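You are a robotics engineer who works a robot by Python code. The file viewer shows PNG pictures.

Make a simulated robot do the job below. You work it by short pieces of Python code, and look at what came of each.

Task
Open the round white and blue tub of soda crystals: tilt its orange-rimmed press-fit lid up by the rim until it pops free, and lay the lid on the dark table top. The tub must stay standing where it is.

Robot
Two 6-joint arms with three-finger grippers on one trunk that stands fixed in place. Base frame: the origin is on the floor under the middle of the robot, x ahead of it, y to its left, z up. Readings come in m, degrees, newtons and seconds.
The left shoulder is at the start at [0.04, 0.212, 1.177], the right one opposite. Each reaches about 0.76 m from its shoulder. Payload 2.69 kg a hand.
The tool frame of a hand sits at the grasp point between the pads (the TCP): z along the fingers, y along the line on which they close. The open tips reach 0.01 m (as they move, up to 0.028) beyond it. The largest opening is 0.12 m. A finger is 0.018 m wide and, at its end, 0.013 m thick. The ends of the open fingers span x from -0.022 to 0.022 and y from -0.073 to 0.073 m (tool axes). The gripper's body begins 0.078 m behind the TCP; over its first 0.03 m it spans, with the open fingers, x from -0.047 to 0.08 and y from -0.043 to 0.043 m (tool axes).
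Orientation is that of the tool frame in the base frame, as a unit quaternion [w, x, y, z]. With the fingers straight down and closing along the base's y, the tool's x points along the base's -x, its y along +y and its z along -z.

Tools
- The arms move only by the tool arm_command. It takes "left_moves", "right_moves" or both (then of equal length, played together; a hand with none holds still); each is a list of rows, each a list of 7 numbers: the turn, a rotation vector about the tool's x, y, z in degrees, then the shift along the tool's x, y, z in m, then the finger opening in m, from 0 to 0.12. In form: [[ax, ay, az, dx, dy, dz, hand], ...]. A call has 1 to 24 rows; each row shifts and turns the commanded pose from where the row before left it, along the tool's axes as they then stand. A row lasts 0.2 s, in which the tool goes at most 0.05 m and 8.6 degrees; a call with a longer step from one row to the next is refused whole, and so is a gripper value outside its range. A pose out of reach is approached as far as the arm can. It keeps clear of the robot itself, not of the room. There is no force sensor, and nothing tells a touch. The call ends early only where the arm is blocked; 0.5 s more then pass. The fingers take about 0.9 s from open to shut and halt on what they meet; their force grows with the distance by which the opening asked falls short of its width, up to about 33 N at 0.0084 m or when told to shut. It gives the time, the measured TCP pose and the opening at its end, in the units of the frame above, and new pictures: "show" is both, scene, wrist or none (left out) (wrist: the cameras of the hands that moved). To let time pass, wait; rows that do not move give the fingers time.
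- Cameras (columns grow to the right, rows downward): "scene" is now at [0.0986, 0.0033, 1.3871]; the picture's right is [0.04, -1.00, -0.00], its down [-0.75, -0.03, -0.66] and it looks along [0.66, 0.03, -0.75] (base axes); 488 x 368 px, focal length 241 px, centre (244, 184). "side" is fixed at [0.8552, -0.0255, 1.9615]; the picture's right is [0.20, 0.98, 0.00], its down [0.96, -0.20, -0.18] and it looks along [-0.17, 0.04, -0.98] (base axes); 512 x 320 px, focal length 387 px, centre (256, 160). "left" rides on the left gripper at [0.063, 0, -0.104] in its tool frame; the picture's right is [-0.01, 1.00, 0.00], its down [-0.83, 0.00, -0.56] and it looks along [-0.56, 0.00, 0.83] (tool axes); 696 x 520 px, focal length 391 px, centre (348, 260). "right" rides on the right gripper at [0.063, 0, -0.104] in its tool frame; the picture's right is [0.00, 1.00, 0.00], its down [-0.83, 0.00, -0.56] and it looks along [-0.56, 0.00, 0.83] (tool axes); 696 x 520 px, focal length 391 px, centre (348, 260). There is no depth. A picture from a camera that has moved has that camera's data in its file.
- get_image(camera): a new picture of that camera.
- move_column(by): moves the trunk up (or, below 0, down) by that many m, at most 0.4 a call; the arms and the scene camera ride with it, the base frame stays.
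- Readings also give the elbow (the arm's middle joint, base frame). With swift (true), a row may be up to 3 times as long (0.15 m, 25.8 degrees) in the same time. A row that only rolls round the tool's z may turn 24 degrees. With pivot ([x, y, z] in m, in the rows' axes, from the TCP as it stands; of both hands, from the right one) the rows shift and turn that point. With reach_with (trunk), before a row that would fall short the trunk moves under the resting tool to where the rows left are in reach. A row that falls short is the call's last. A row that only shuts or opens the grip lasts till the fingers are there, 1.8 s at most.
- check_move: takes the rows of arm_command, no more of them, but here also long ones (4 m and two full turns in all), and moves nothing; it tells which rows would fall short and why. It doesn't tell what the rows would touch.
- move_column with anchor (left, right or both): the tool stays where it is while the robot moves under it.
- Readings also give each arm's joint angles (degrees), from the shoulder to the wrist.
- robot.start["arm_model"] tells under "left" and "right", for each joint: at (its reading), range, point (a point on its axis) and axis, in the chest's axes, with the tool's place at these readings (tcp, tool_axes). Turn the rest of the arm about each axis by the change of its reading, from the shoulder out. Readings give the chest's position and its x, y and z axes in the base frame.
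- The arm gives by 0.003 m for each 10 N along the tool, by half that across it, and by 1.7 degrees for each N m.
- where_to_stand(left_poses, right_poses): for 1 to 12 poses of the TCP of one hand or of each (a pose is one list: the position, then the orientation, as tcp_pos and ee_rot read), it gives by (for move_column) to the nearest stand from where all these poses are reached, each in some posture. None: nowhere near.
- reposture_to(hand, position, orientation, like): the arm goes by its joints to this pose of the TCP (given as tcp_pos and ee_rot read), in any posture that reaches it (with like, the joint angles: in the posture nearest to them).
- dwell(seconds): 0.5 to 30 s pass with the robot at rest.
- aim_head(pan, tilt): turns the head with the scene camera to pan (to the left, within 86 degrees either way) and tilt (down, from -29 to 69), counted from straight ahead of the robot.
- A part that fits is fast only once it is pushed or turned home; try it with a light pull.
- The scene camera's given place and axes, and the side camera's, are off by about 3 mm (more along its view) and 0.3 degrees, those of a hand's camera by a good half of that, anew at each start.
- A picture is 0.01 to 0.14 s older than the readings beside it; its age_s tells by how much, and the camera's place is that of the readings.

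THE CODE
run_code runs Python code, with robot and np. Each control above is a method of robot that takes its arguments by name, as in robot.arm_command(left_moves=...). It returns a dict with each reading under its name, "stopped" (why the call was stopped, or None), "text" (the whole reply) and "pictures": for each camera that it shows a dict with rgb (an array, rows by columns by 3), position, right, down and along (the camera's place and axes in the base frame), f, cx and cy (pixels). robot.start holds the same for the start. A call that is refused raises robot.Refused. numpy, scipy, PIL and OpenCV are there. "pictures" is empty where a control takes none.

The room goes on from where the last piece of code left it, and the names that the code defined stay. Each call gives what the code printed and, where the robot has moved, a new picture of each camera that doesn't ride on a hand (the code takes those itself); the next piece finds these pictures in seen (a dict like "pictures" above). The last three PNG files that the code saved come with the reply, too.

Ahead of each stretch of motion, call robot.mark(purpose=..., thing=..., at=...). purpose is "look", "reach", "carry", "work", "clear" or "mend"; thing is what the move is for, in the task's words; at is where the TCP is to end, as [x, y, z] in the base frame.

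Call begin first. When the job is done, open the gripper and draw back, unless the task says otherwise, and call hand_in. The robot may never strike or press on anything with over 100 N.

Request:
begin()

```text
The code runs in /workdir/runs/start0.
time: 0.0
left_tcp_pos: [0.5514, 0.2108, 0.9486]
left_ee_rot: [0.001, 0.0, 1.0, 0.0]
left_gripper_width: 0.1201
left_joint angles: [68.5, 0.0, 0.0, 46.1, 0.0, -114.6, -0.1]
left_elbow: [0.3222, 0.2134, 1.0926]
right_tcp_pos: [0.3431, -0.4008, 0.9958]
right_ee_rot: [0.0, 0.0, 1.0, 0.0]
right_gripper_width: 0.1199
right_joint angles: [-22.8, 129.2, 0.0, 108.5, 121.0, -56.4, 17.2]
right_elbow: [0.1339, -0.4382, 1.3362]
trunk travel left (down, up): [-0.304, 0.193]
chest position: [0.0013, 0.0003, 1.1774]
chest axes: [[1.0, 0.0, -0.0002], [0.0, 1.0, 0.0001], [0.0002, -0.0001, 1.0]]
head pan, tilt: [2.6, 48.4]
at 0 s; pictures: scene, side
```

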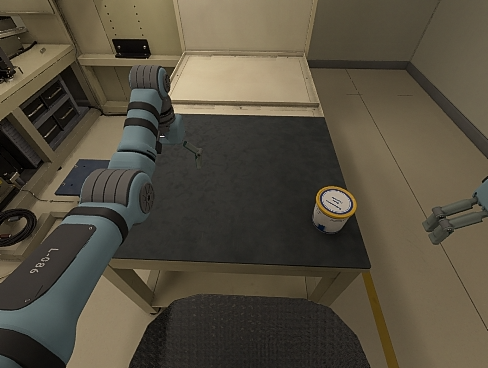

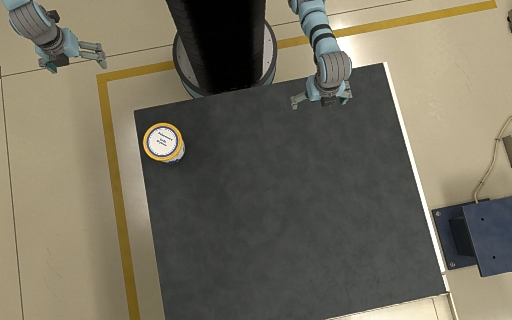

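```python
import json
from PIL import Image
def pr(d,ind=0):
    for k,v in d.items():
        if isinstance(v,dict):
            print(' '*ind+k); pr(v,ind+2)
        elif isinstance(v,np.ndarray) and v.size>50: print(' '*ind+k,v.shape)
        else: print(' '*ind+k,v)
pr(robot.start)
P=robot.start['pictures']
def crop(p,box,s,name):
    im=Image.fromarray(p['rgb']).crop(box); im=im.resize((im.width*s,im.height*s),Image.BICUBIC); im.save(name)
crop(P['scene'],(290,160,390,260),9,'a.png')
crop(P['side'],(115,95,215,195),9,'b.png')
```

```text
stopped None
text time: 0.0
left_tcp_pos: [0.5514, 0.2108, 0.9486]
left_ee_rot: [0.001, 0.0, 1.0, 0.0]
left_gripper_width: 0.1201
left_joint angles: [68.5, 0.0, 0.0, 46.1, 0.0, -114.6, -0.1]
left_elbow: [0.3222, 0.2134, 1.0926]
right_tcp_pos: [0.3431, -0.4008, 0.9958]
right_ee_rot: [0.0, 0.0, 1.0, 0.0]
right_gripper_width: 0.1199
right_joint angles: [-22.8, 129.2, 0.0, 108.5, 121.0, -56.4, 17.2]
right_elbow: [0.1339, -0.4382, 1.3362]
trunk travel left (down, up): [-0.304, 0.193]
chest position: [0.0013, 0.0003, 1.1774]
chest axes: [[1.0, 0.0, -0.0002], [0.0, 1.0, 0.0001], [0.0002, -0.0001, 1.0]]
head pan, tilt: [2.6, 48.4]
time 0.0
left_tcp_pos [0.5514, 0.2108, 0.9486]
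left_ee_rot [0.001, 0.0, 1.0, 0.0]
left_gripper_width 0.1201
left_joint angles [68.5, 0.0, 0.0, 46.1, 0.0, -114.6, -0.1]
left_elbow [0.3222, 0.2134, 1.0926]
right_tcp_pos [0.3431, -0.4008, 0.9958]
right_ee_rot [0.0, 0.0, 1.0, 0.0]
right_gripper_width 0.1199
right_joint angles [-22.8, 129.2, 0.0, 108.5, 121.0, -56.4, 17.2]
right_elbow [0.1339, -0.4382, 1.3362]
trunk travel left (down, up) [-0.304, 0.193]
chest position [0.0013, 0.0003, 1.1774]
chest axes [[1.0, 0.0, -0.0002], [0.0, 1.0, 0.0001], [0.0002, -0.0001, 1.0]]
head pan, tilt [2.6, 48.4]
pictures
  scene
    position [0.0986 0.0033 1.3871]
    right [ 4.49e-02 -9.99e-01 -1.00e-04]
    down [-0.7478 -0.0335 -0.6631]
    along [ 0.6625  0.0299 -0.7485]
    f 241.3
    cx 244.0
    cy 184.0
    age_s 0.027
    rgb (368, 488, 3)
  right
    position [ 0.2795 -0.402   1.1006]
    right [-0.0053  1.      0.0016]
    down [0.8306 0.0035 0.5569]
    along [ 0.5569  0.0044 -0.8306]
    f 391.2
    cx 348.0
    cy 260.0
    age_s 0.045
    rgb (520, 696, 3)
  left
    position [0.4888 0.2135 1.0529]
    right [ 6.2e-03  1.0e+00 -9.0e-04]
    down [ 0.8313 -0.0047  0.5557]
    along [ 0.5557 -0.0042 -0.8313]
    f 391.2
    cx 348.0
    cy 260.0
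    age_s 0.05
    rgb (520, 696, 3)
  side
    position [ 0.8552 -0.0255  1.9615]
    right [0.2031 0.9792 0.    ]
    down [ 0.9634 -0.1998 -0.1785]
    along [-0.1748  0.0362 -0.9839]
    f 387.2
    cx 256.0
    cy 160.0
    age_s 0.051
    rgb (320, 512, 3)
arm_model
  left
    at [68.48, -0.01, 0.0, 46.08, -0.04, -114.55, -0.05]
    range [[-66.0, 170.0], [-23.0, 147.0], [0.0, 0.0], [2.0, 144.0], [-164.0, 164.0], [-115.0, 115.0], [-172.0, 172.0]]
    point [[0.0398, 0.1475, 0.0001], [0.0398, 0.2122, 0.0001], [0.1216, 0.2122, -0.0322], [0.3226, 0.2121, -0.0816], [0.4037, 0.2121, -0.075], [0.5514, 0.2121, -0.0075], [0.5514, 0.2121, -0.0625]]
    axis [[0.0, -1.0, 0.0001], [0.3667, 0.0001, 0.9304], [0.0, 0.0, 0.0], [-0.0002, -1.0, 0.0002], [-0.9095, 0.0001, -0.4158], [0.0001, -1.0, -0.0004], [-0.0003, -0.0004, 1.0]]
    slides [False, False, False, False, False, False, False]
    tcp [0.5515, 0.2122, -0.2279]
    tool_axes [[-1.0, 0.0009, -0.0003], [0.0009, 1.0, 0.0004], [0.0003, 0.0004, -1.0]]
  right
    at [-22.8, 129.24, 0.0, 108.55, 121.03, -56.43, 17.2]
    range [[-66.0, 170.0], [-23.0, 147.0], [0.0, 0.0], [2.0, 144.0], [-164.0, 164.0], [-115.0, 115.0], [-172.0, 172.0]]
    point [[0.0398, -0.1472, 0.0001], [0.0398, -0.2119, 0.0001], [0.0613, -0.28, 0.0514], [0.1371, -0.4389, 0.1604], [0.2126, -0.4405, 0.13], [0.3419, -0.4005, 0.0402], [0.3419, -0.4005, -0.0148]]
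    axis [[0.0, -1.0, 0.0001], [-0.9219, 0.0, 0.3874], [0.0, 0.0, 0.0], [0.3, 0.6326, 0.714], [0.7961, 0.2463, -0.5528], [0.2957, -0.9553, 0.0002], [0.0003, -0.0001, -1.0]]
    slides [False, False, False, False, False, False, False]
    tcp [0.3419, -0.4005, -0.1802]
    tool_axes [[-1.0, 0.0, -0.0003], [0.0, 1.0, -0.0001], [0.0003, -0.0001, -1.0]]
at 0 s; pictures: a.png, b.png
```

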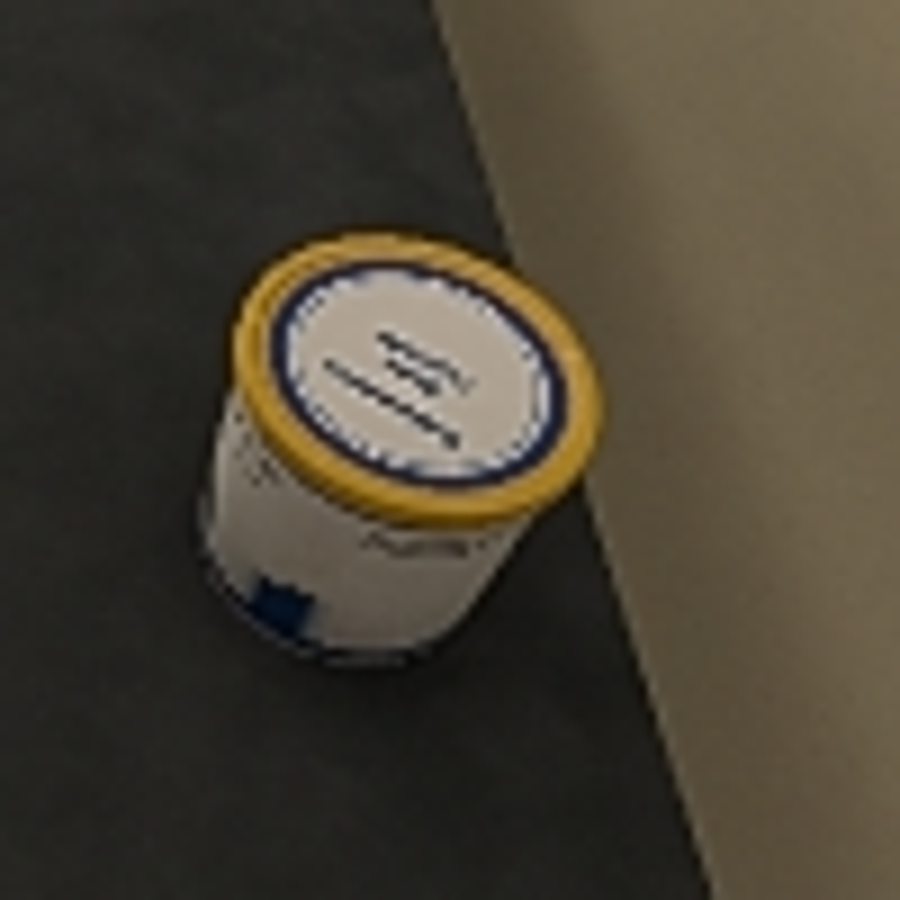

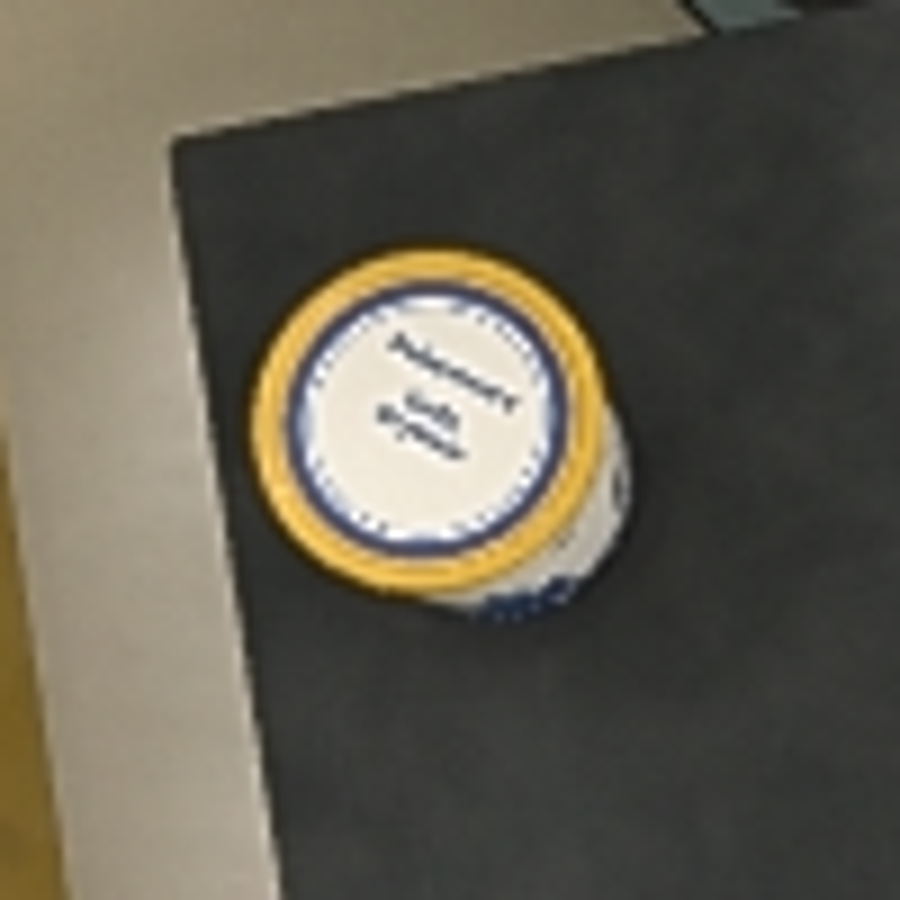

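```python
Image.fromarray(P['right']['rgb']).save('r.png');Image.fromarray(P['left']['rgb']).save('l.png')
def ray(p,u,v):
    d=np.array(p['along'])+np.array(p['right'])*(u-p['cx'])/p['f']+np.array(p['down'])*(v-p['cy'])/p['f']
    return np.array(p['position']),d/np.linalg.norm(d)
def tri(rs):
    A=np.zeros((3,3));b=np.zeros(3)
    for o,d in rs:
        M=np.eye(3)-np.outer(d,d);A+=M;b+=M@o
    x=np.linalg.solve(A,b)
    return x,[np.linalg.norm(np.cross(x-o,d)) for o,d in rs]
def onz(p,u,v,z):
    o,d=ray(p,u,v);return o+d*(z-o[2])/d[2]
def proj(p,X):
    X=np.atleast_2d(X)-np.array(p['position'])
    z=X@np.array(p['along'])
    return np.c_[p['cx']+p['f']*(X@np.array(p['right']))/z,p['cy']+p['f']*(X@np.array(p['down']))/z]
print(tri([ray(P['scene'],290+418/9,160+373/9),ray(P['side'],115+428/9,95+420/9)]))
print('corner',tri([ray(P['scene'],370.5,268),ray(P['side'],134,110.5)]))
print('corner',tri([ray(P['scene'],324,117),ray(P['side'],166,340)]))
big=Image.fromarray(P['scene']['rgb']).resize((488*3,368*3),Image.BICUBIC);big.save('s.png')
```

```text
(array([ 0.54098115, -0.24786564,  0.82392434]), [np.float64(2.3824265486418088e-05), np.float64(2.3824265486433724e-05)])
corner (array([ 0.38832351, -0.34269544,  0.72005992]), [np.float64(0.0016086150256093457), np.float64(0.0016086150256094886)])
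corner (array([ 1.11504023, -0.34154711,  0.73985143]), [np.float64(0.00931318651400304), np.float64(0.009313186514002907)])
at 0 s; pictures: r.png, l.png, s.png
```

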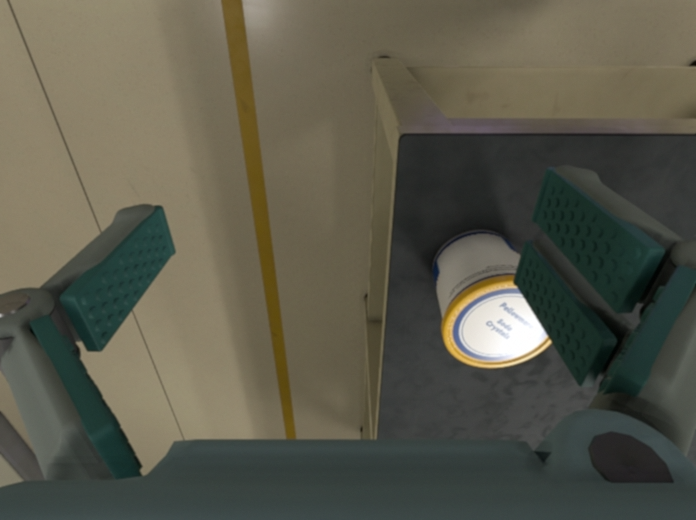

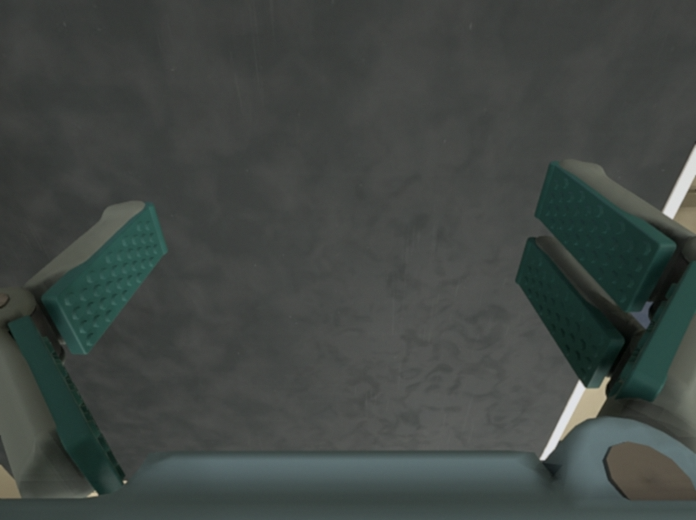

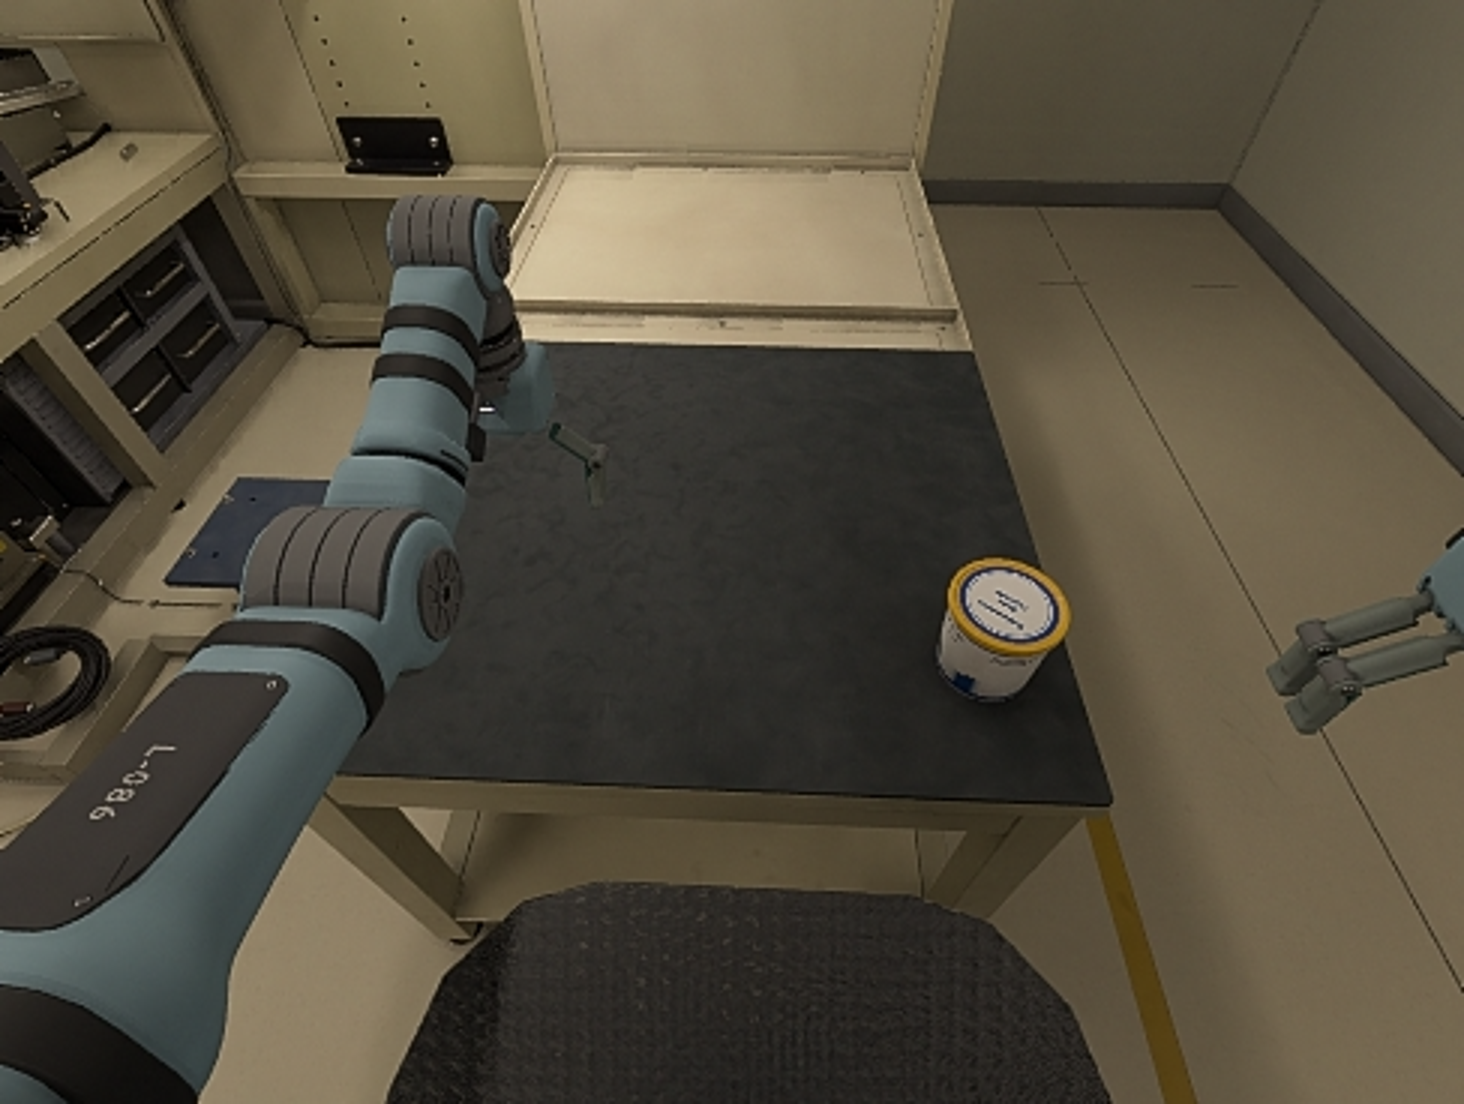

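```python
crop(P['right'],(415,215,575,385),6,'r.png')
print('corner',tri([ray(P['scene'],370.5,267.5),ray(P['side'],134,110.5),ray(P['right'],399,134)]))
print('corner',tri([ray(P['scene'],370.5,267.5),ray(P['right'],399,134)]))
for k in ['scene','side','right']: print(k,proj(P[k],[0.541,-0.248,0.824]))
```

```text
corner (array([ 0.38934332, -0.34667169,  0.71568971]), [np.float64(0.0039430390280468025), np.float64(0.003464787764965853), np.float64(0.00436195575538589)])
corner (array([ 0.39446502, -0.34918794,  0.70524387]), [np.float64(0.0019065230880166604), np.float64(0.0019065230880165678)])
scene [[336.47459864 201.399323  ]]
side [[162.46330671 141.66993941]]
right [[506.30166955 326.26858909]]
at 0 s; pictures: r.png
```

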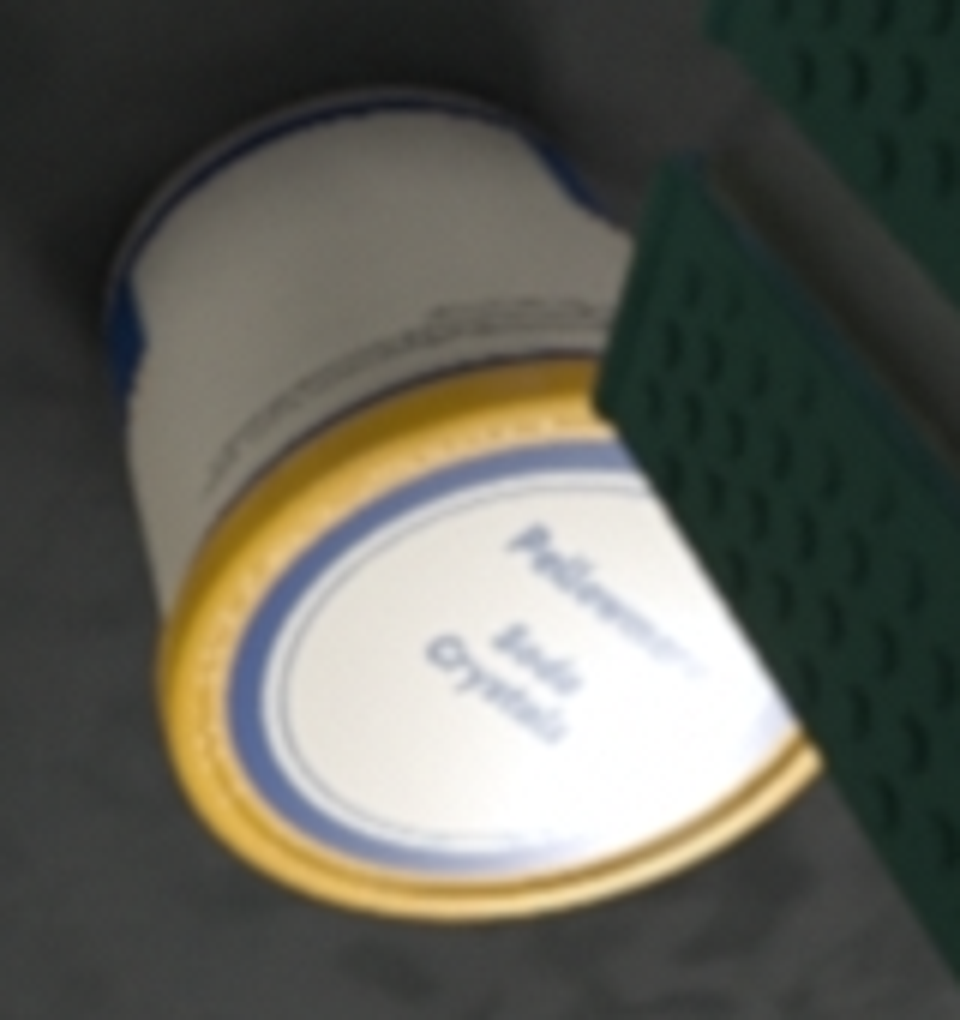

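```python
import cv2
from scipy.optimize import least_squares
from PIL import ImageDraw
def up(p,box,s):
    return np.array(Image.fromarray(p['rgb']).crop(box).resize(((box[2]-box[0])*s,(box[3]-box[1])*s),Image.BICUBIC)).astype(float)
boxes={'scene':((290,160,390,260),9),'side':((115,95,215,195),9),'right':((415,215,575,385),6)}
outer={};inner={}
for k,(box,s) in boxes.items():
    a=up(P[k],box,s)
    y=(a[...,0]-a[...,2])/(a.sum(2)+60)
    m=(y>0.2).astype(np.uint8)
    cs,h=cv2.findContours(m,cv2.RETR_CCOMP,cv2.CHAIN_APPROX_NONE)
    cs=sorted(cs,key=lambda c:-len(c))
    print(k,[len(c) for c in cs[:4]])
    im=a.astype(np.uint8).copy(); cv2.drawContours(im,cs[:2],-1,(255,0,0),1)
    Image.fromarray(im).save(k+'.png')
    outer[k]=[(c[:,0,:]+.5)/s+np.array(box[:2]) for c in cs[:2]]
```

```text
scene [1021, 825, 11, 6]
side [1040, 921, 861, 36]
right [2037, 132, 9, 4]
at 0 s; pictures: scene.png, side.png, right.png
```

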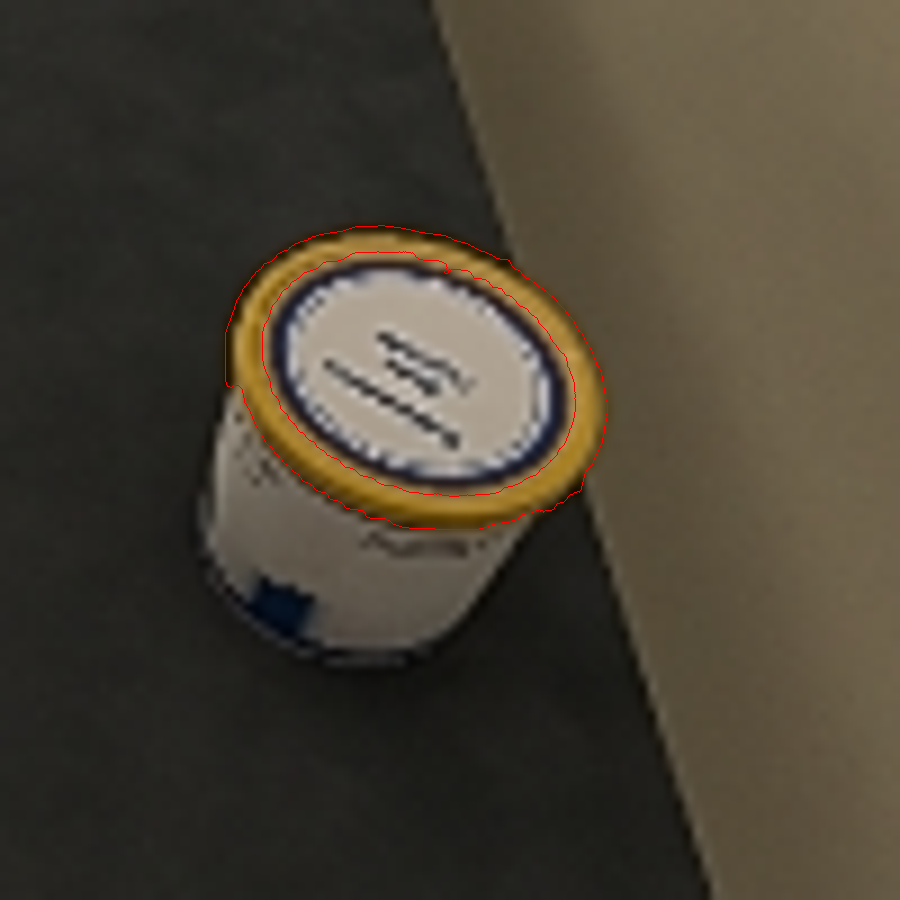

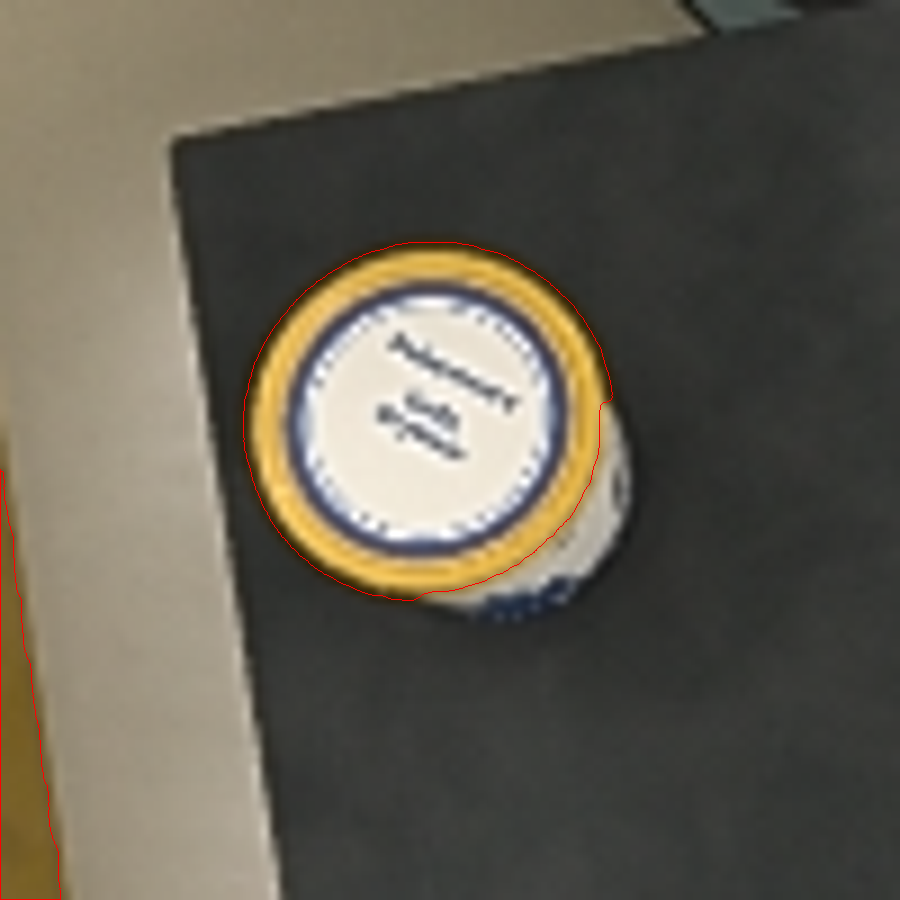

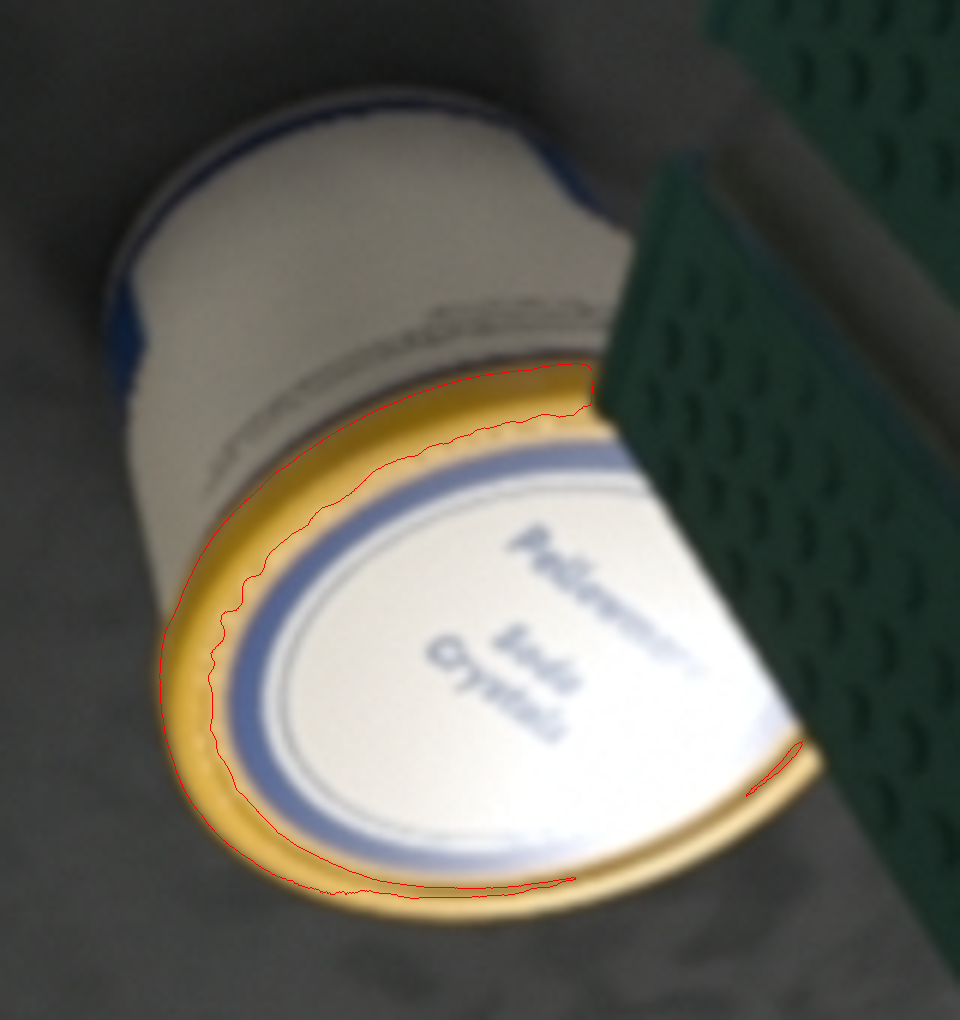

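```python
def pts(k,l):
    box,s=boxes[k]; return np.array(l,float)/s+np.array(box[:2])
blue={'scene':pts('scene',[(272,345),(300,288),(378,260),(470,281),(540,333),(567,400),(540,463),(455,488),(370,470),(300,418)]),
'side':pts('side',[(287,425),(328,325),(430,282),(530,322),(569,415),(525,515),(425,557),(327,520)]),
'right':pts('right',[(228,700),(258,604),(340,520),(450,463),(590,437),(260,795),(340,852),(450,874),(560,862)])}
def circ(c,r,n=360):
    t=np.linspace(0,2*np.pi,n);return np.c_[c[0]+r*np.cos(t),c[1]+r*np.sin(t),np.full(n,c[2])]
def res_c(c,r,obs,cams=P):
    out=[]
    for k,q in obs.items():
        for u,v in q:
            X=onz(cams[k],u,v,c[2]); out.append((np.hypot(*(X[:2]-c[:2]))-r))
    return np.array(out)
f=least_squares(lambda x:res_c(x[:3],x[3],blue),[.541,-.248,.824,.045]);print(f.x,np.round(f.fun*1000,1))
for ks in [('scene','side'),('scene','right'),('side','right')]:
    g=least_squares(lambda x:res_c(x[:3],x[3],{k:blue[k] for k in ks}),[.541,-.248,.824,.045]);print(ks,g.x)
c0=f.x[:3]
def draw(k,circles,name,p=None,box=None,s=None):
    if p is None: p=P[k];box,s=boxes[k]
    im=Image.fromarray(up(p,box,s).astype(np.uint8));d=ImageDraw.Draw(im)
    for (c,r,col) in circles:
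        q=(proj(p,circ(c,r))-np.array(box[:2]))*s
        d.line([tuple(x) for x in q],fill=col,width=1)
    im.save(name)
for k in boxes:
    draw(k,[(c0,f.x[3],'red'),(c0+[0,0,.002],.059,'lime'),(c0+[0,0,-.008],.059,'cyan'),([c0[0],c0[1],.715],.052,'magenta')],k+'.png')
```

```text
[ 0.54168439 -0.24902272  0.82364178  0.04742975] [ 0.1  0.1  0.5 -0.7 -1.  -1.8 -1.6 -1.9 -0.9 -0.2 -1.3  0.6  1.3  1.1
  0.7 -0.6 -1.7 -1.9  2.   2.   1.3  0.6 -0.2  2.   1.5  0.6 -0.6]
('scene', 'side') [ 0.54095733 -0.24750031  0.82556728  0.04679496]
('scene', 'right') [ 0.54542885 -0.24993251  0.82012534  0.04732906]
('side', 'right') [ 0.54110951 -0.24926444  0.82389735  0.04782556]
at 0 s; pictures: scene.png, side.png, right.png
```

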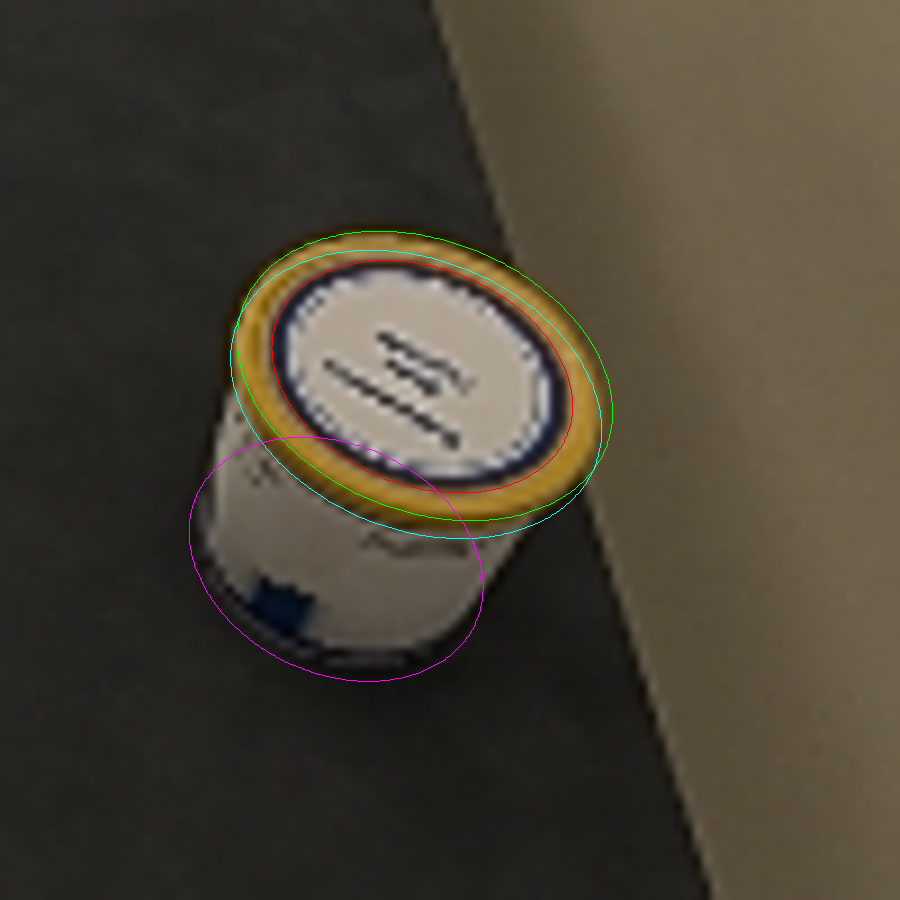

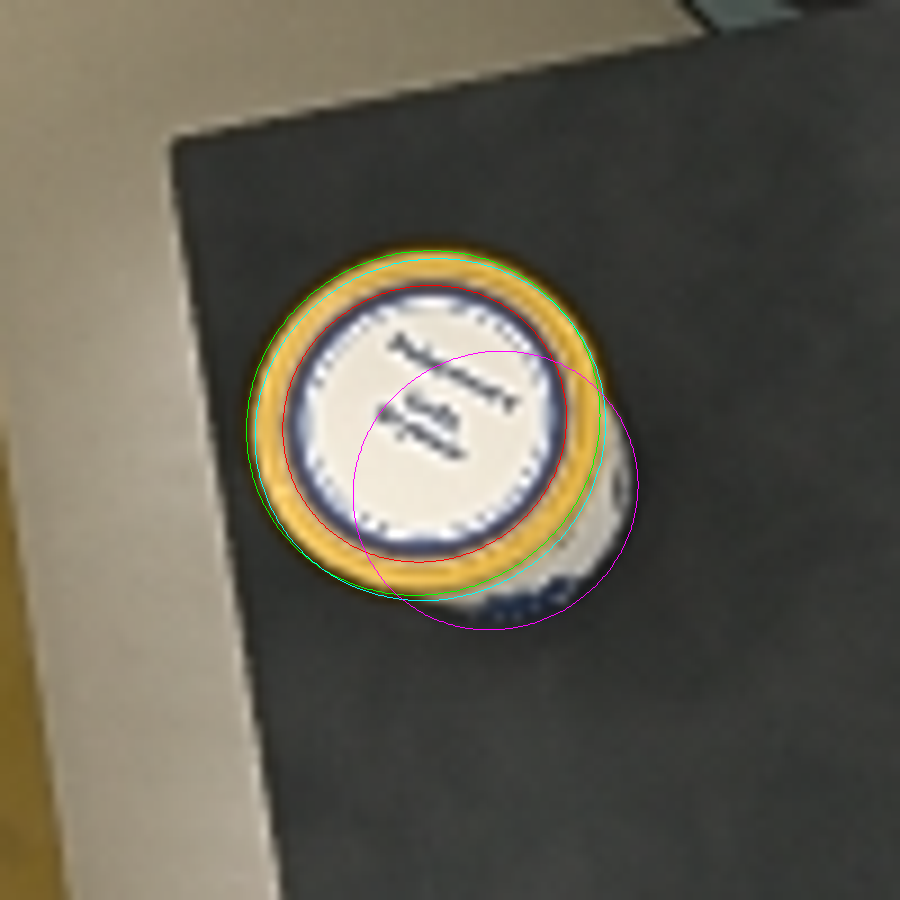

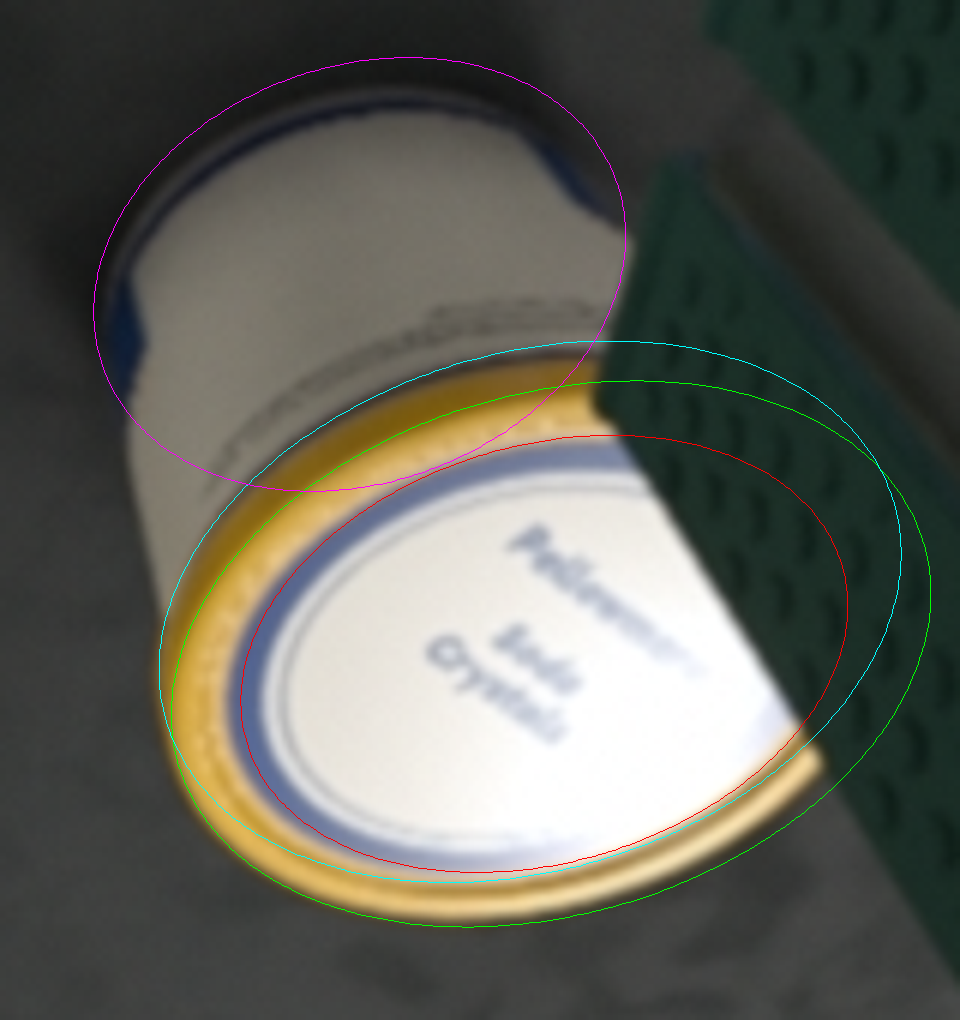

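```python
from scipy.spatial.transform import Rotation as Rot, Slerp
AM=robot.start['arm_model']
chest0=np.array(robot.start['chest position'])
def fk(h,q,cz=None,full=False):
    m=AM[h];R=np.eye(3);t=np.zeros(3);ptsl=[]
    for i in range(7):
        a=np.array(m['axis'][i]);p=np.array(m['point'][i])
        ptsl.append(R@p+t)
        if np.linalg.norm(a)<.5: continue
        Ri=Rot.from_rotvec(a/np.linalg.norm(a)*np.radians(q[i]-m['at'][i])).as_matrix()
        t=R@(p-Ri@p)+t;R=R@Ri
    c=chest0.copy()
    if cz is not None:c[2]=cz
    pos=R@np.array(m['tcp'])+t+c;Rt=R@np.array(m['tool_axes']).T
    if full: return pos,Rt,[x+c for x in ptsl]
    return pos,Rt
idx=[0,1,3,4,5,6]
def ik(h,pos,R,cz,q0):
    rg=np.array(AM[h]['range'])[idx]
    def f(x):
        q=np.zeros(7);q[idx]=x
        p,Rt=fk(h,q,cz)
        return np.r_[(p-pos)*5,Rot.from_matrix(Rt@R.T).as_rotvec()]
    x0=np.clip(np.array(q0)[idx],rg[:,0]+.01,rg[:,1]-.01)
    s=least_squares(f,x0,bounds=(rg[:,0],rg[:,1]))
    q=np.zeros(7);q[idx]=s.x
    return q,np.linalg.norm(s.fun[:3])/5,np.degrees(np.linalg.norm(s.fun[3:]))
def quat(R):
    x,y,z,w=Rot.from_matrix(R).as_quat();return [float(w),float(x),float(y),float(z)]
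def Rq(q): return Rot.from_quat([q[1],q[2],q[3],q[0]]).as_matrix()
def Rside(yaw,pitch,roll=0):
    # fingers along yaw, pitched down; roll 0: tool x up
    y,p=np.radians([yaw,pitch])
    z=np.array([np.cos(y)*np.cos(p),np.sin(y)*np.cos(p),-np.sin(p)])
    x=np.array([np.cos(y)*np.sin(p),np.sin(y)*np.sin(p),np.cos(p)])
    R=np.c_[x,np.cross(z,x),z]
    return R@Rot.from_euler('z',roll,degrees=True).as_matrix()
print(fk('left',AM['left']['at']),fk('right',AM['right']['at']))
for yaw in [-45,-60,-75,-88]:
  for y in [-0.249,-0.23,-0.215,-0.2,-0.18]:
    try: r=robot.where_to_stand(left_poses=[[0.541,y,0.77]+quat(Rside(yaw,8))]); print(yaw,y,r['text'][:150].replace('\n',' | '))
    except robot.Refused as e: print(yaw,y,e)
# pad corners in the tool frame
def tool_ray(p,pos,R,u,v):
    o,d=ray(p,u,v);return R.T@(o-pos),R.T@d
pos=np.array(robot.start['right_tcp_pos']);R=Rq(robot.start['right_ee_rot'])
for (u,v,y) in [(160,206,-.06),(175,250,-.06),(74,299,-.06),(101,349,-.06),(549,169,.06),(533,219,.06),(652,262,.06),(617,312,.06),(527,241,.06),(514,279,.06),(606,345,.06),(580,384,.06)]:
    o,d=tool_ray(P['right'],pos,R,u,v);print(np.round(o+d*(y-o[1])/d[1],4))
```

```text
(array([0.5528, 0.2125, 0.9495]), array([[-1.e+00,  9.e-04,  3.e-04],
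       [ 9.e-04,  1.e+00,  4.e-04],
       [-3.e-04,  4.e-04, -1.e+00]])) (array([ 0.3432, -0.4002,  0.9972]), array([[-1.e+00,  0.e+00,  3.e-04],
       [ 0.e+00,  1.e+00, -1.e-04],
       [-3.e-04, -1.e-04, -1.e+00]]))
-45 -0.249 by: None
-45 -0.23 by: None
-45 -0.215 by: None
-45 -0.2 by: None
-45 -0.18 by: None
-60 -0.249 by: None
-60 -0.23 by: None
-60 -0.215 by: None
-60 -0.2 by: None
-60 -0.18 by: None
-75 -0.249 by: None
-75 -0.23 by: None
-75 -0.215 by: None
-75 -0.2 by: None
-75 -0.18 by: None
-88 -0.249 by: None
-88 -0.23 by: None
-88 -0.215 by: None
-88 -0.2 by: None
-88 -0.18 by: None
[ 0.0087 -0.06    0.0072]
[-0.0086 -0.06    0.0087]
[ 0.0092 -0.06   -0.0392]
[-0.0068 -0.06   -0.0386]
[0.0209 0.06   0.0087]
[0.0036 0.06   0.0092]
[ 0.02    0.06   -0.0401]
[ 0.0049  0.06   -0.038 ]
[-0.0045  0.06    0.0088]
[-0.0213  0.06    0.0098]
[-0.004   0.06   -0.0396]
[-0.0199  0.06   -0.038 ]
at 0 s; pictures: scene, side
```

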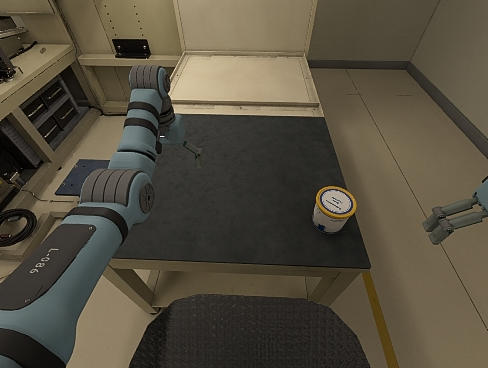

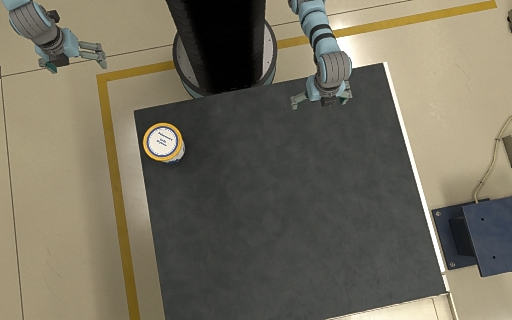

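```python
Rdown=np.diag([-1.,1,-1])
def rows_between(p0,R0,p1,R1,hand,n=None,vmax=.04,amax=7):
    ang=np.degrees(np.linalg.norm(Rot.from_matrix(R0.T@R1).as_rotvec()))
    if n is None: n=max(1,int(np.ceil(max(np.linalg.norm(np.array(p1)-p0)/vmax,ang/amax))))
    sl=Slerp([0,1],Rot.from_matrix([R0,R1]))
    return [(np.array(p0)+(np.array(p1)-p0)*t,sl(t).as_matrix(),hand) for t in np.linspace(0,1,n+1)[1:]]
def to_rows(p,R,way):
    out=[]
    for (p1,R1,h) in way:
        out.append([float(v) for v in np.r_[np.degrees(Rot.from_matrix(R.T@R1).as_rotvec()),R.T@(p1-p),h]])
        p,R=p1,R1
    return out
p0=np.array(robot.start['right_tcp_pos']);R0=Rq(robot.start['right_ee_rot'])
tgt=np.array([.541,-.249,.90])
print(robot.check_move(right_moves=to_rows(p0,R0,rows_between(p0,R0,tgt,Rdown,.12)))['text'])
for t in [tgt,[.541,-.249,.826],[.49,-.09,.732],[.49,-.09,.85]]:
    for q0 in [[60,5,0,40,0,-100,0],[60,5,0,40,160,100,-160],[-22,129,0,108,121,-56,17]]:
        q,e,ea=ik('right',np.array(t),Rdown,None,q0);print(t,np.round(q,1),round(e,4),round(ea,2))
    print(robot.where_to_stand(right_poses=[list(map(float,t))+quat(Rdown)])['text'])
qg,_,_=ik('right',tgt,Rdown,None,[60,5,0,40,0,-100,0])
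qs=np.array(AM['right']['at'])
for t in np.linspace(0,1,11):
    p,R,pp=fk('right',qs+(qg-qs)*t,full=True);print(np.round(p,3),np.round(R[:,2],2),np.round(pp[3],3))
```

```text
right hand would fall short: row 2, 3, 4, 5, 6, 7 (row 2: joint 2 at its end (1 is at the shoulder); short by 0.008 m and 0.0 degrees; another posture of the arm reaches the last pose; with reach_with the robot looks for a place from which the rows are in reach)
[ 0.541 -0.249  0.9  ] [  60.6    4.6    0.    51.     2.4 -111.7   -3.1] 0.0 0.0
[ 0.541 -0.249  0.9  ] [  63.    -3.7    0.    43.5  164.   107.7 -172. ] 0.0186 16.55
[ 0.541 -0.249  0.9  ] [-49.2 147.    0.  102.2 164.  -11.4 -13.2] 0.1109 21.64
by: 0.0
[0.541, -0.249, 0.826] [ 56.9   4.4   0.   40.9   2.4 -97.9  -3.3] 0.0 0.0
[0.541, -0.249, 0.826] [  73.5   -2.8    0.     2.   164.    77.8 -172. ] 0.0117 15.05
[0.541, -0.249, 0.826] [-65.1 147.    0.   89.1  37.4  19.4 113.6] 0.106 25.7
by: -0.1
[0.49, -0.09, 0.732] [ 43.9 -14.4   0.   42.2 -10.3 -87.1  10.6] 0.0 0.0
[0.49, -0.09, 0.732] [  41.4  -16.6    0.    46.2  164.    87.8 -168.5] 0.0043 3.76
[0.49, -0.09, 0.732] [-66.  147.    0.  112.2 101.   19.5  47.9] 0.207 31.97
by: -0.1
[0.49, -0.09, 0.85] [  46.   -17.     0.    66.   -12.7 -112.8    7.4] 0.0 0.0
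[0.49, -0.09, 0.85] [  45.6  -18.4    0.    66.4  164.   112.5 -172. ] 0.0026 2.16
[0.49, -0.09, 0.85] [-56.4 147.    0.  115.7  89.   17.4  62.7] 0.1632 35.04
by: 0.0
[ 0.343 -0.4    0.997] [ 0. -0. -1.] [ 0.138 -0.439  1.338]
[ 0.363 -0.457  1.01 ] [ 0.15 -0.03 -0.99] [ 0.101 -0.473  1.299]
[ 0.374 -0.509  1.009] [ 0.26 -0.07 -0.96] [ 0.076 -0.496  1.247]
[ 0.38  -0.549  0.991] [ 0.33 -0.1  -0.94] [ 0.068 -0.505  1.188]
[ 0.389 -0.57   0.96 ] [ 0.35 -0.11 -0.93] [ 0.078 -0.5    1.13 ]
[ 0.406 -0.567  0.92 ] [ 0.34 -0.1  -0.94] [ 0.104 -0.481  1.078]
[ 0.431 -0.539  0.883] [ 0.3  -0.06 -0.95] [ 0.144 -0.45   1.039]
[ 0.464 -0.486  0.856] [ 0.24 -0.01 -0.97] [ 0.19  -0.408  1.016]
[ 0.498 -0.415  0.849] [ 0.16  0.03 -0.99] [ 0.238 -0.356  1.013]
[ 0.525 -0.333  0.864] [ 0.07  0.04 -1.  ] [ 0.28  -0.298  1.028]
[ 0.541 -0.249  0.9  ] [-0. -0. -1.] [ 0.309 -0.235  1.058]
at 0 s; pictures: scene, side
```

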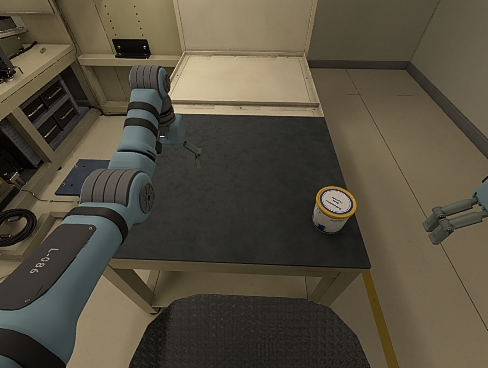

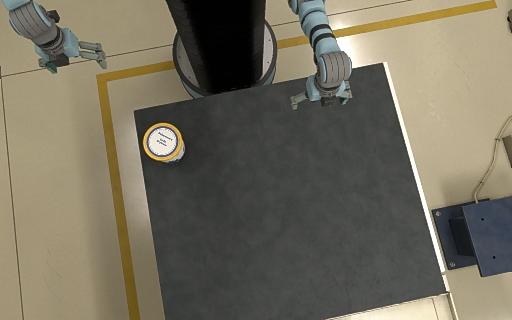

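```python
for t in [[.541,-.249,.91],[.541,-.249,.826],[.541,-.249,.815],[.49,-.09,.732],[.48,-.09,.732],[.47,-.09,.732],[.48,-.10,.85]]:
    print(t,robot.check_move(right_moves=to_rows(p0,R0,[(np.array(t),Rdown,.12)]))['text'])
    print(np.round(ik('right',np.array(t),Rdown,None,[60,5,0,40,0,-100,0])[0],1))
```

```text
[0.541, -0.249, 0.91] right hand would fall short: row 1 (row 1: joint 2 at its end (1 is at the shoulder); short by 0.196 m and 0.0 degrees; another posture of the arm reaches the last pose; with reach_with the robot looks for a place from which the rows are in reach)
[  61.4    4.6    0.    51.7    2.4 -113.2   -3.1]
[0.541, -0.249, 0.826] right hand would fall short: row 1 (row 1: joint 2 at its end (1 is at the shoulder); short by 0.224 m and 0.0 degrees; another posture of the arm reaches the last pose; with reach_with the robot looks for a place from which the rows are in reach)
[ 56.9   4.4   0.   40.9   2.4 -97.9  -3.3]
[0.541, -0.249, 0.815] right hand would fall short: row 1 (row 1: joint 2 at its end (1 is at the shoulder); short by 0.229 m and 0.0 degrees; another posture of the arm reaches the last pose; with reach_with the robot looks for a place from which the rows are in reach)
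[ 56.9   4.3   0.   38.3   2.4 -95.3  -3.4]
[0.49, -0.09, 0.732] right hand would fall short: row 1 (row 1: joint 2 at its end (1 is at the shoulder); short by 0.35 m and 0.0 degrees; another posture of the arm reaches the last pose; with reach_with the robot looks for a place from which the rows are in reach)
[ 43.9 -14.4   0.   42.2 -10.3 -87.1  10.6]
[0.48, -0.09, 0.732] right hand would fall short: row 1 (row 1: joint 2 at its end (1 is at the shoulder); short by 0.347 m and 0.0 degrees; another posture of the arm reaches the last pose; with reach_with the robot looks for a place from which the rows are in reach)
[ 40.3 -14.9   0.   48.7 -11.3 -90.    9.8]
[0.47, -0.09, 0.732] right hand would fall short: row 1 (row 1: joint 2 at its end (1 is at the shoulder); short by 0.343 m and 0.0 degrees; another posture of the arm reaches the last pose; with reach_with the robot looks for a place from which the rows are in reach)
[ 37.2 -15.5   0.   54.2 -12.3 -92.5   9. ]
[0.48, -0.1, 0.85] right hand would fall short: row 1 (row 1: joint 2 at its end (1 is at the shoulder); short by 0.29 m and 0.0 degrees; the last pose is in reach with the trunk moved by 0.05 m; with reach_with the robot looks for a place from which the rows are in reach)
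[  43.5  -16.4    0.    71.   -13.2 -115.     5.8]
at 0 s; pictures: scene, side
```

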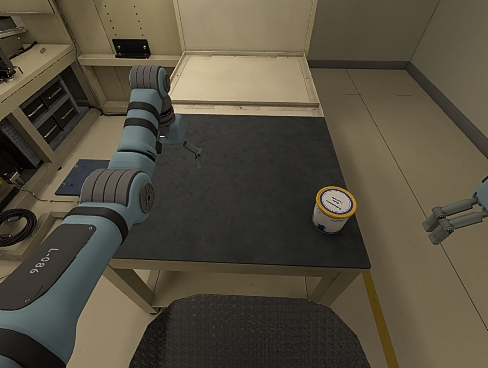

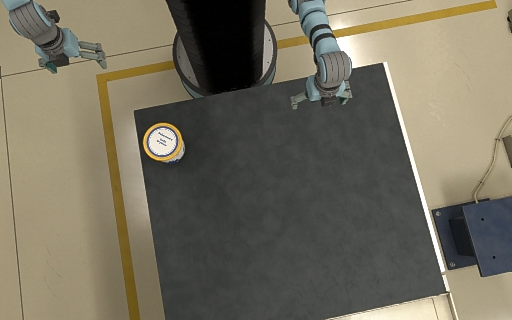

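```python
robot.mark(purpose="reach",thing="orange-rimmed lid of the tub",at=[.541,-.249,.826])
r=robot.reposture_to(hand="right",position=[.541,-.249,.905],orientation=[0,0,1,0],like=[61,4.6,0,51.3,2.4,-112.4,-3.1])
print(r['text'])
g=robot.get_image(camera="right");W1=g['pictures']['right'];S1=r
Image.fromarray(W1['rgb']).save('r.png');pr({k:v for k,v in W1.items()})
```

```text
time: 3.2
left_tcp_pos: [0.5516, 0.2109, 0.9483]
left_ee_rot: [0.001, 0.001, 1.0, 0.0]
left_gripper_width: 0.1201
left_joint angles: [68.4, -0.1, 0.0, 45.9, -0.1, -114.2, 0.0]
left_elbow: [0.3247, 0.2105, 1.0972]
right_tcp_pos: [0.5412, -0.2488, 0.9035]
right_ee_rot: [0.0, 0.0, 1.0, -0.002]
right_gripper_width: 0.1199
right_joint angles: [61.3, 4.4, 0.0, 50.4, 2.0, -111.8, -3.1]
right_elbow: [0.3065, -0.2352, 1.0603]
trunk travel left (down, up): [-0.304, 0.193]
chest position: [-0.0001, -0.0009, 1.1785]
chest axes: [[1.0, 0.0, -0.0003], [0.0, 1.0, -0.0003], [0.0003, 0.0003, 1.0]]
head pan, tilt: [2.6, 48.4]
position [ 0.4787 -0.2486  1.0089]
right [-0.0033  1.     -0.0055]
down [0.8324 0.0058 0.554 ]
along [ 0.554  -0.0027 -0.8325]
f 391.2
cx 348.0
cy 260.0
age_s 0.042
rgb (520, 696, 3)
at 3 s; pictures: scene, side, r.png
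```

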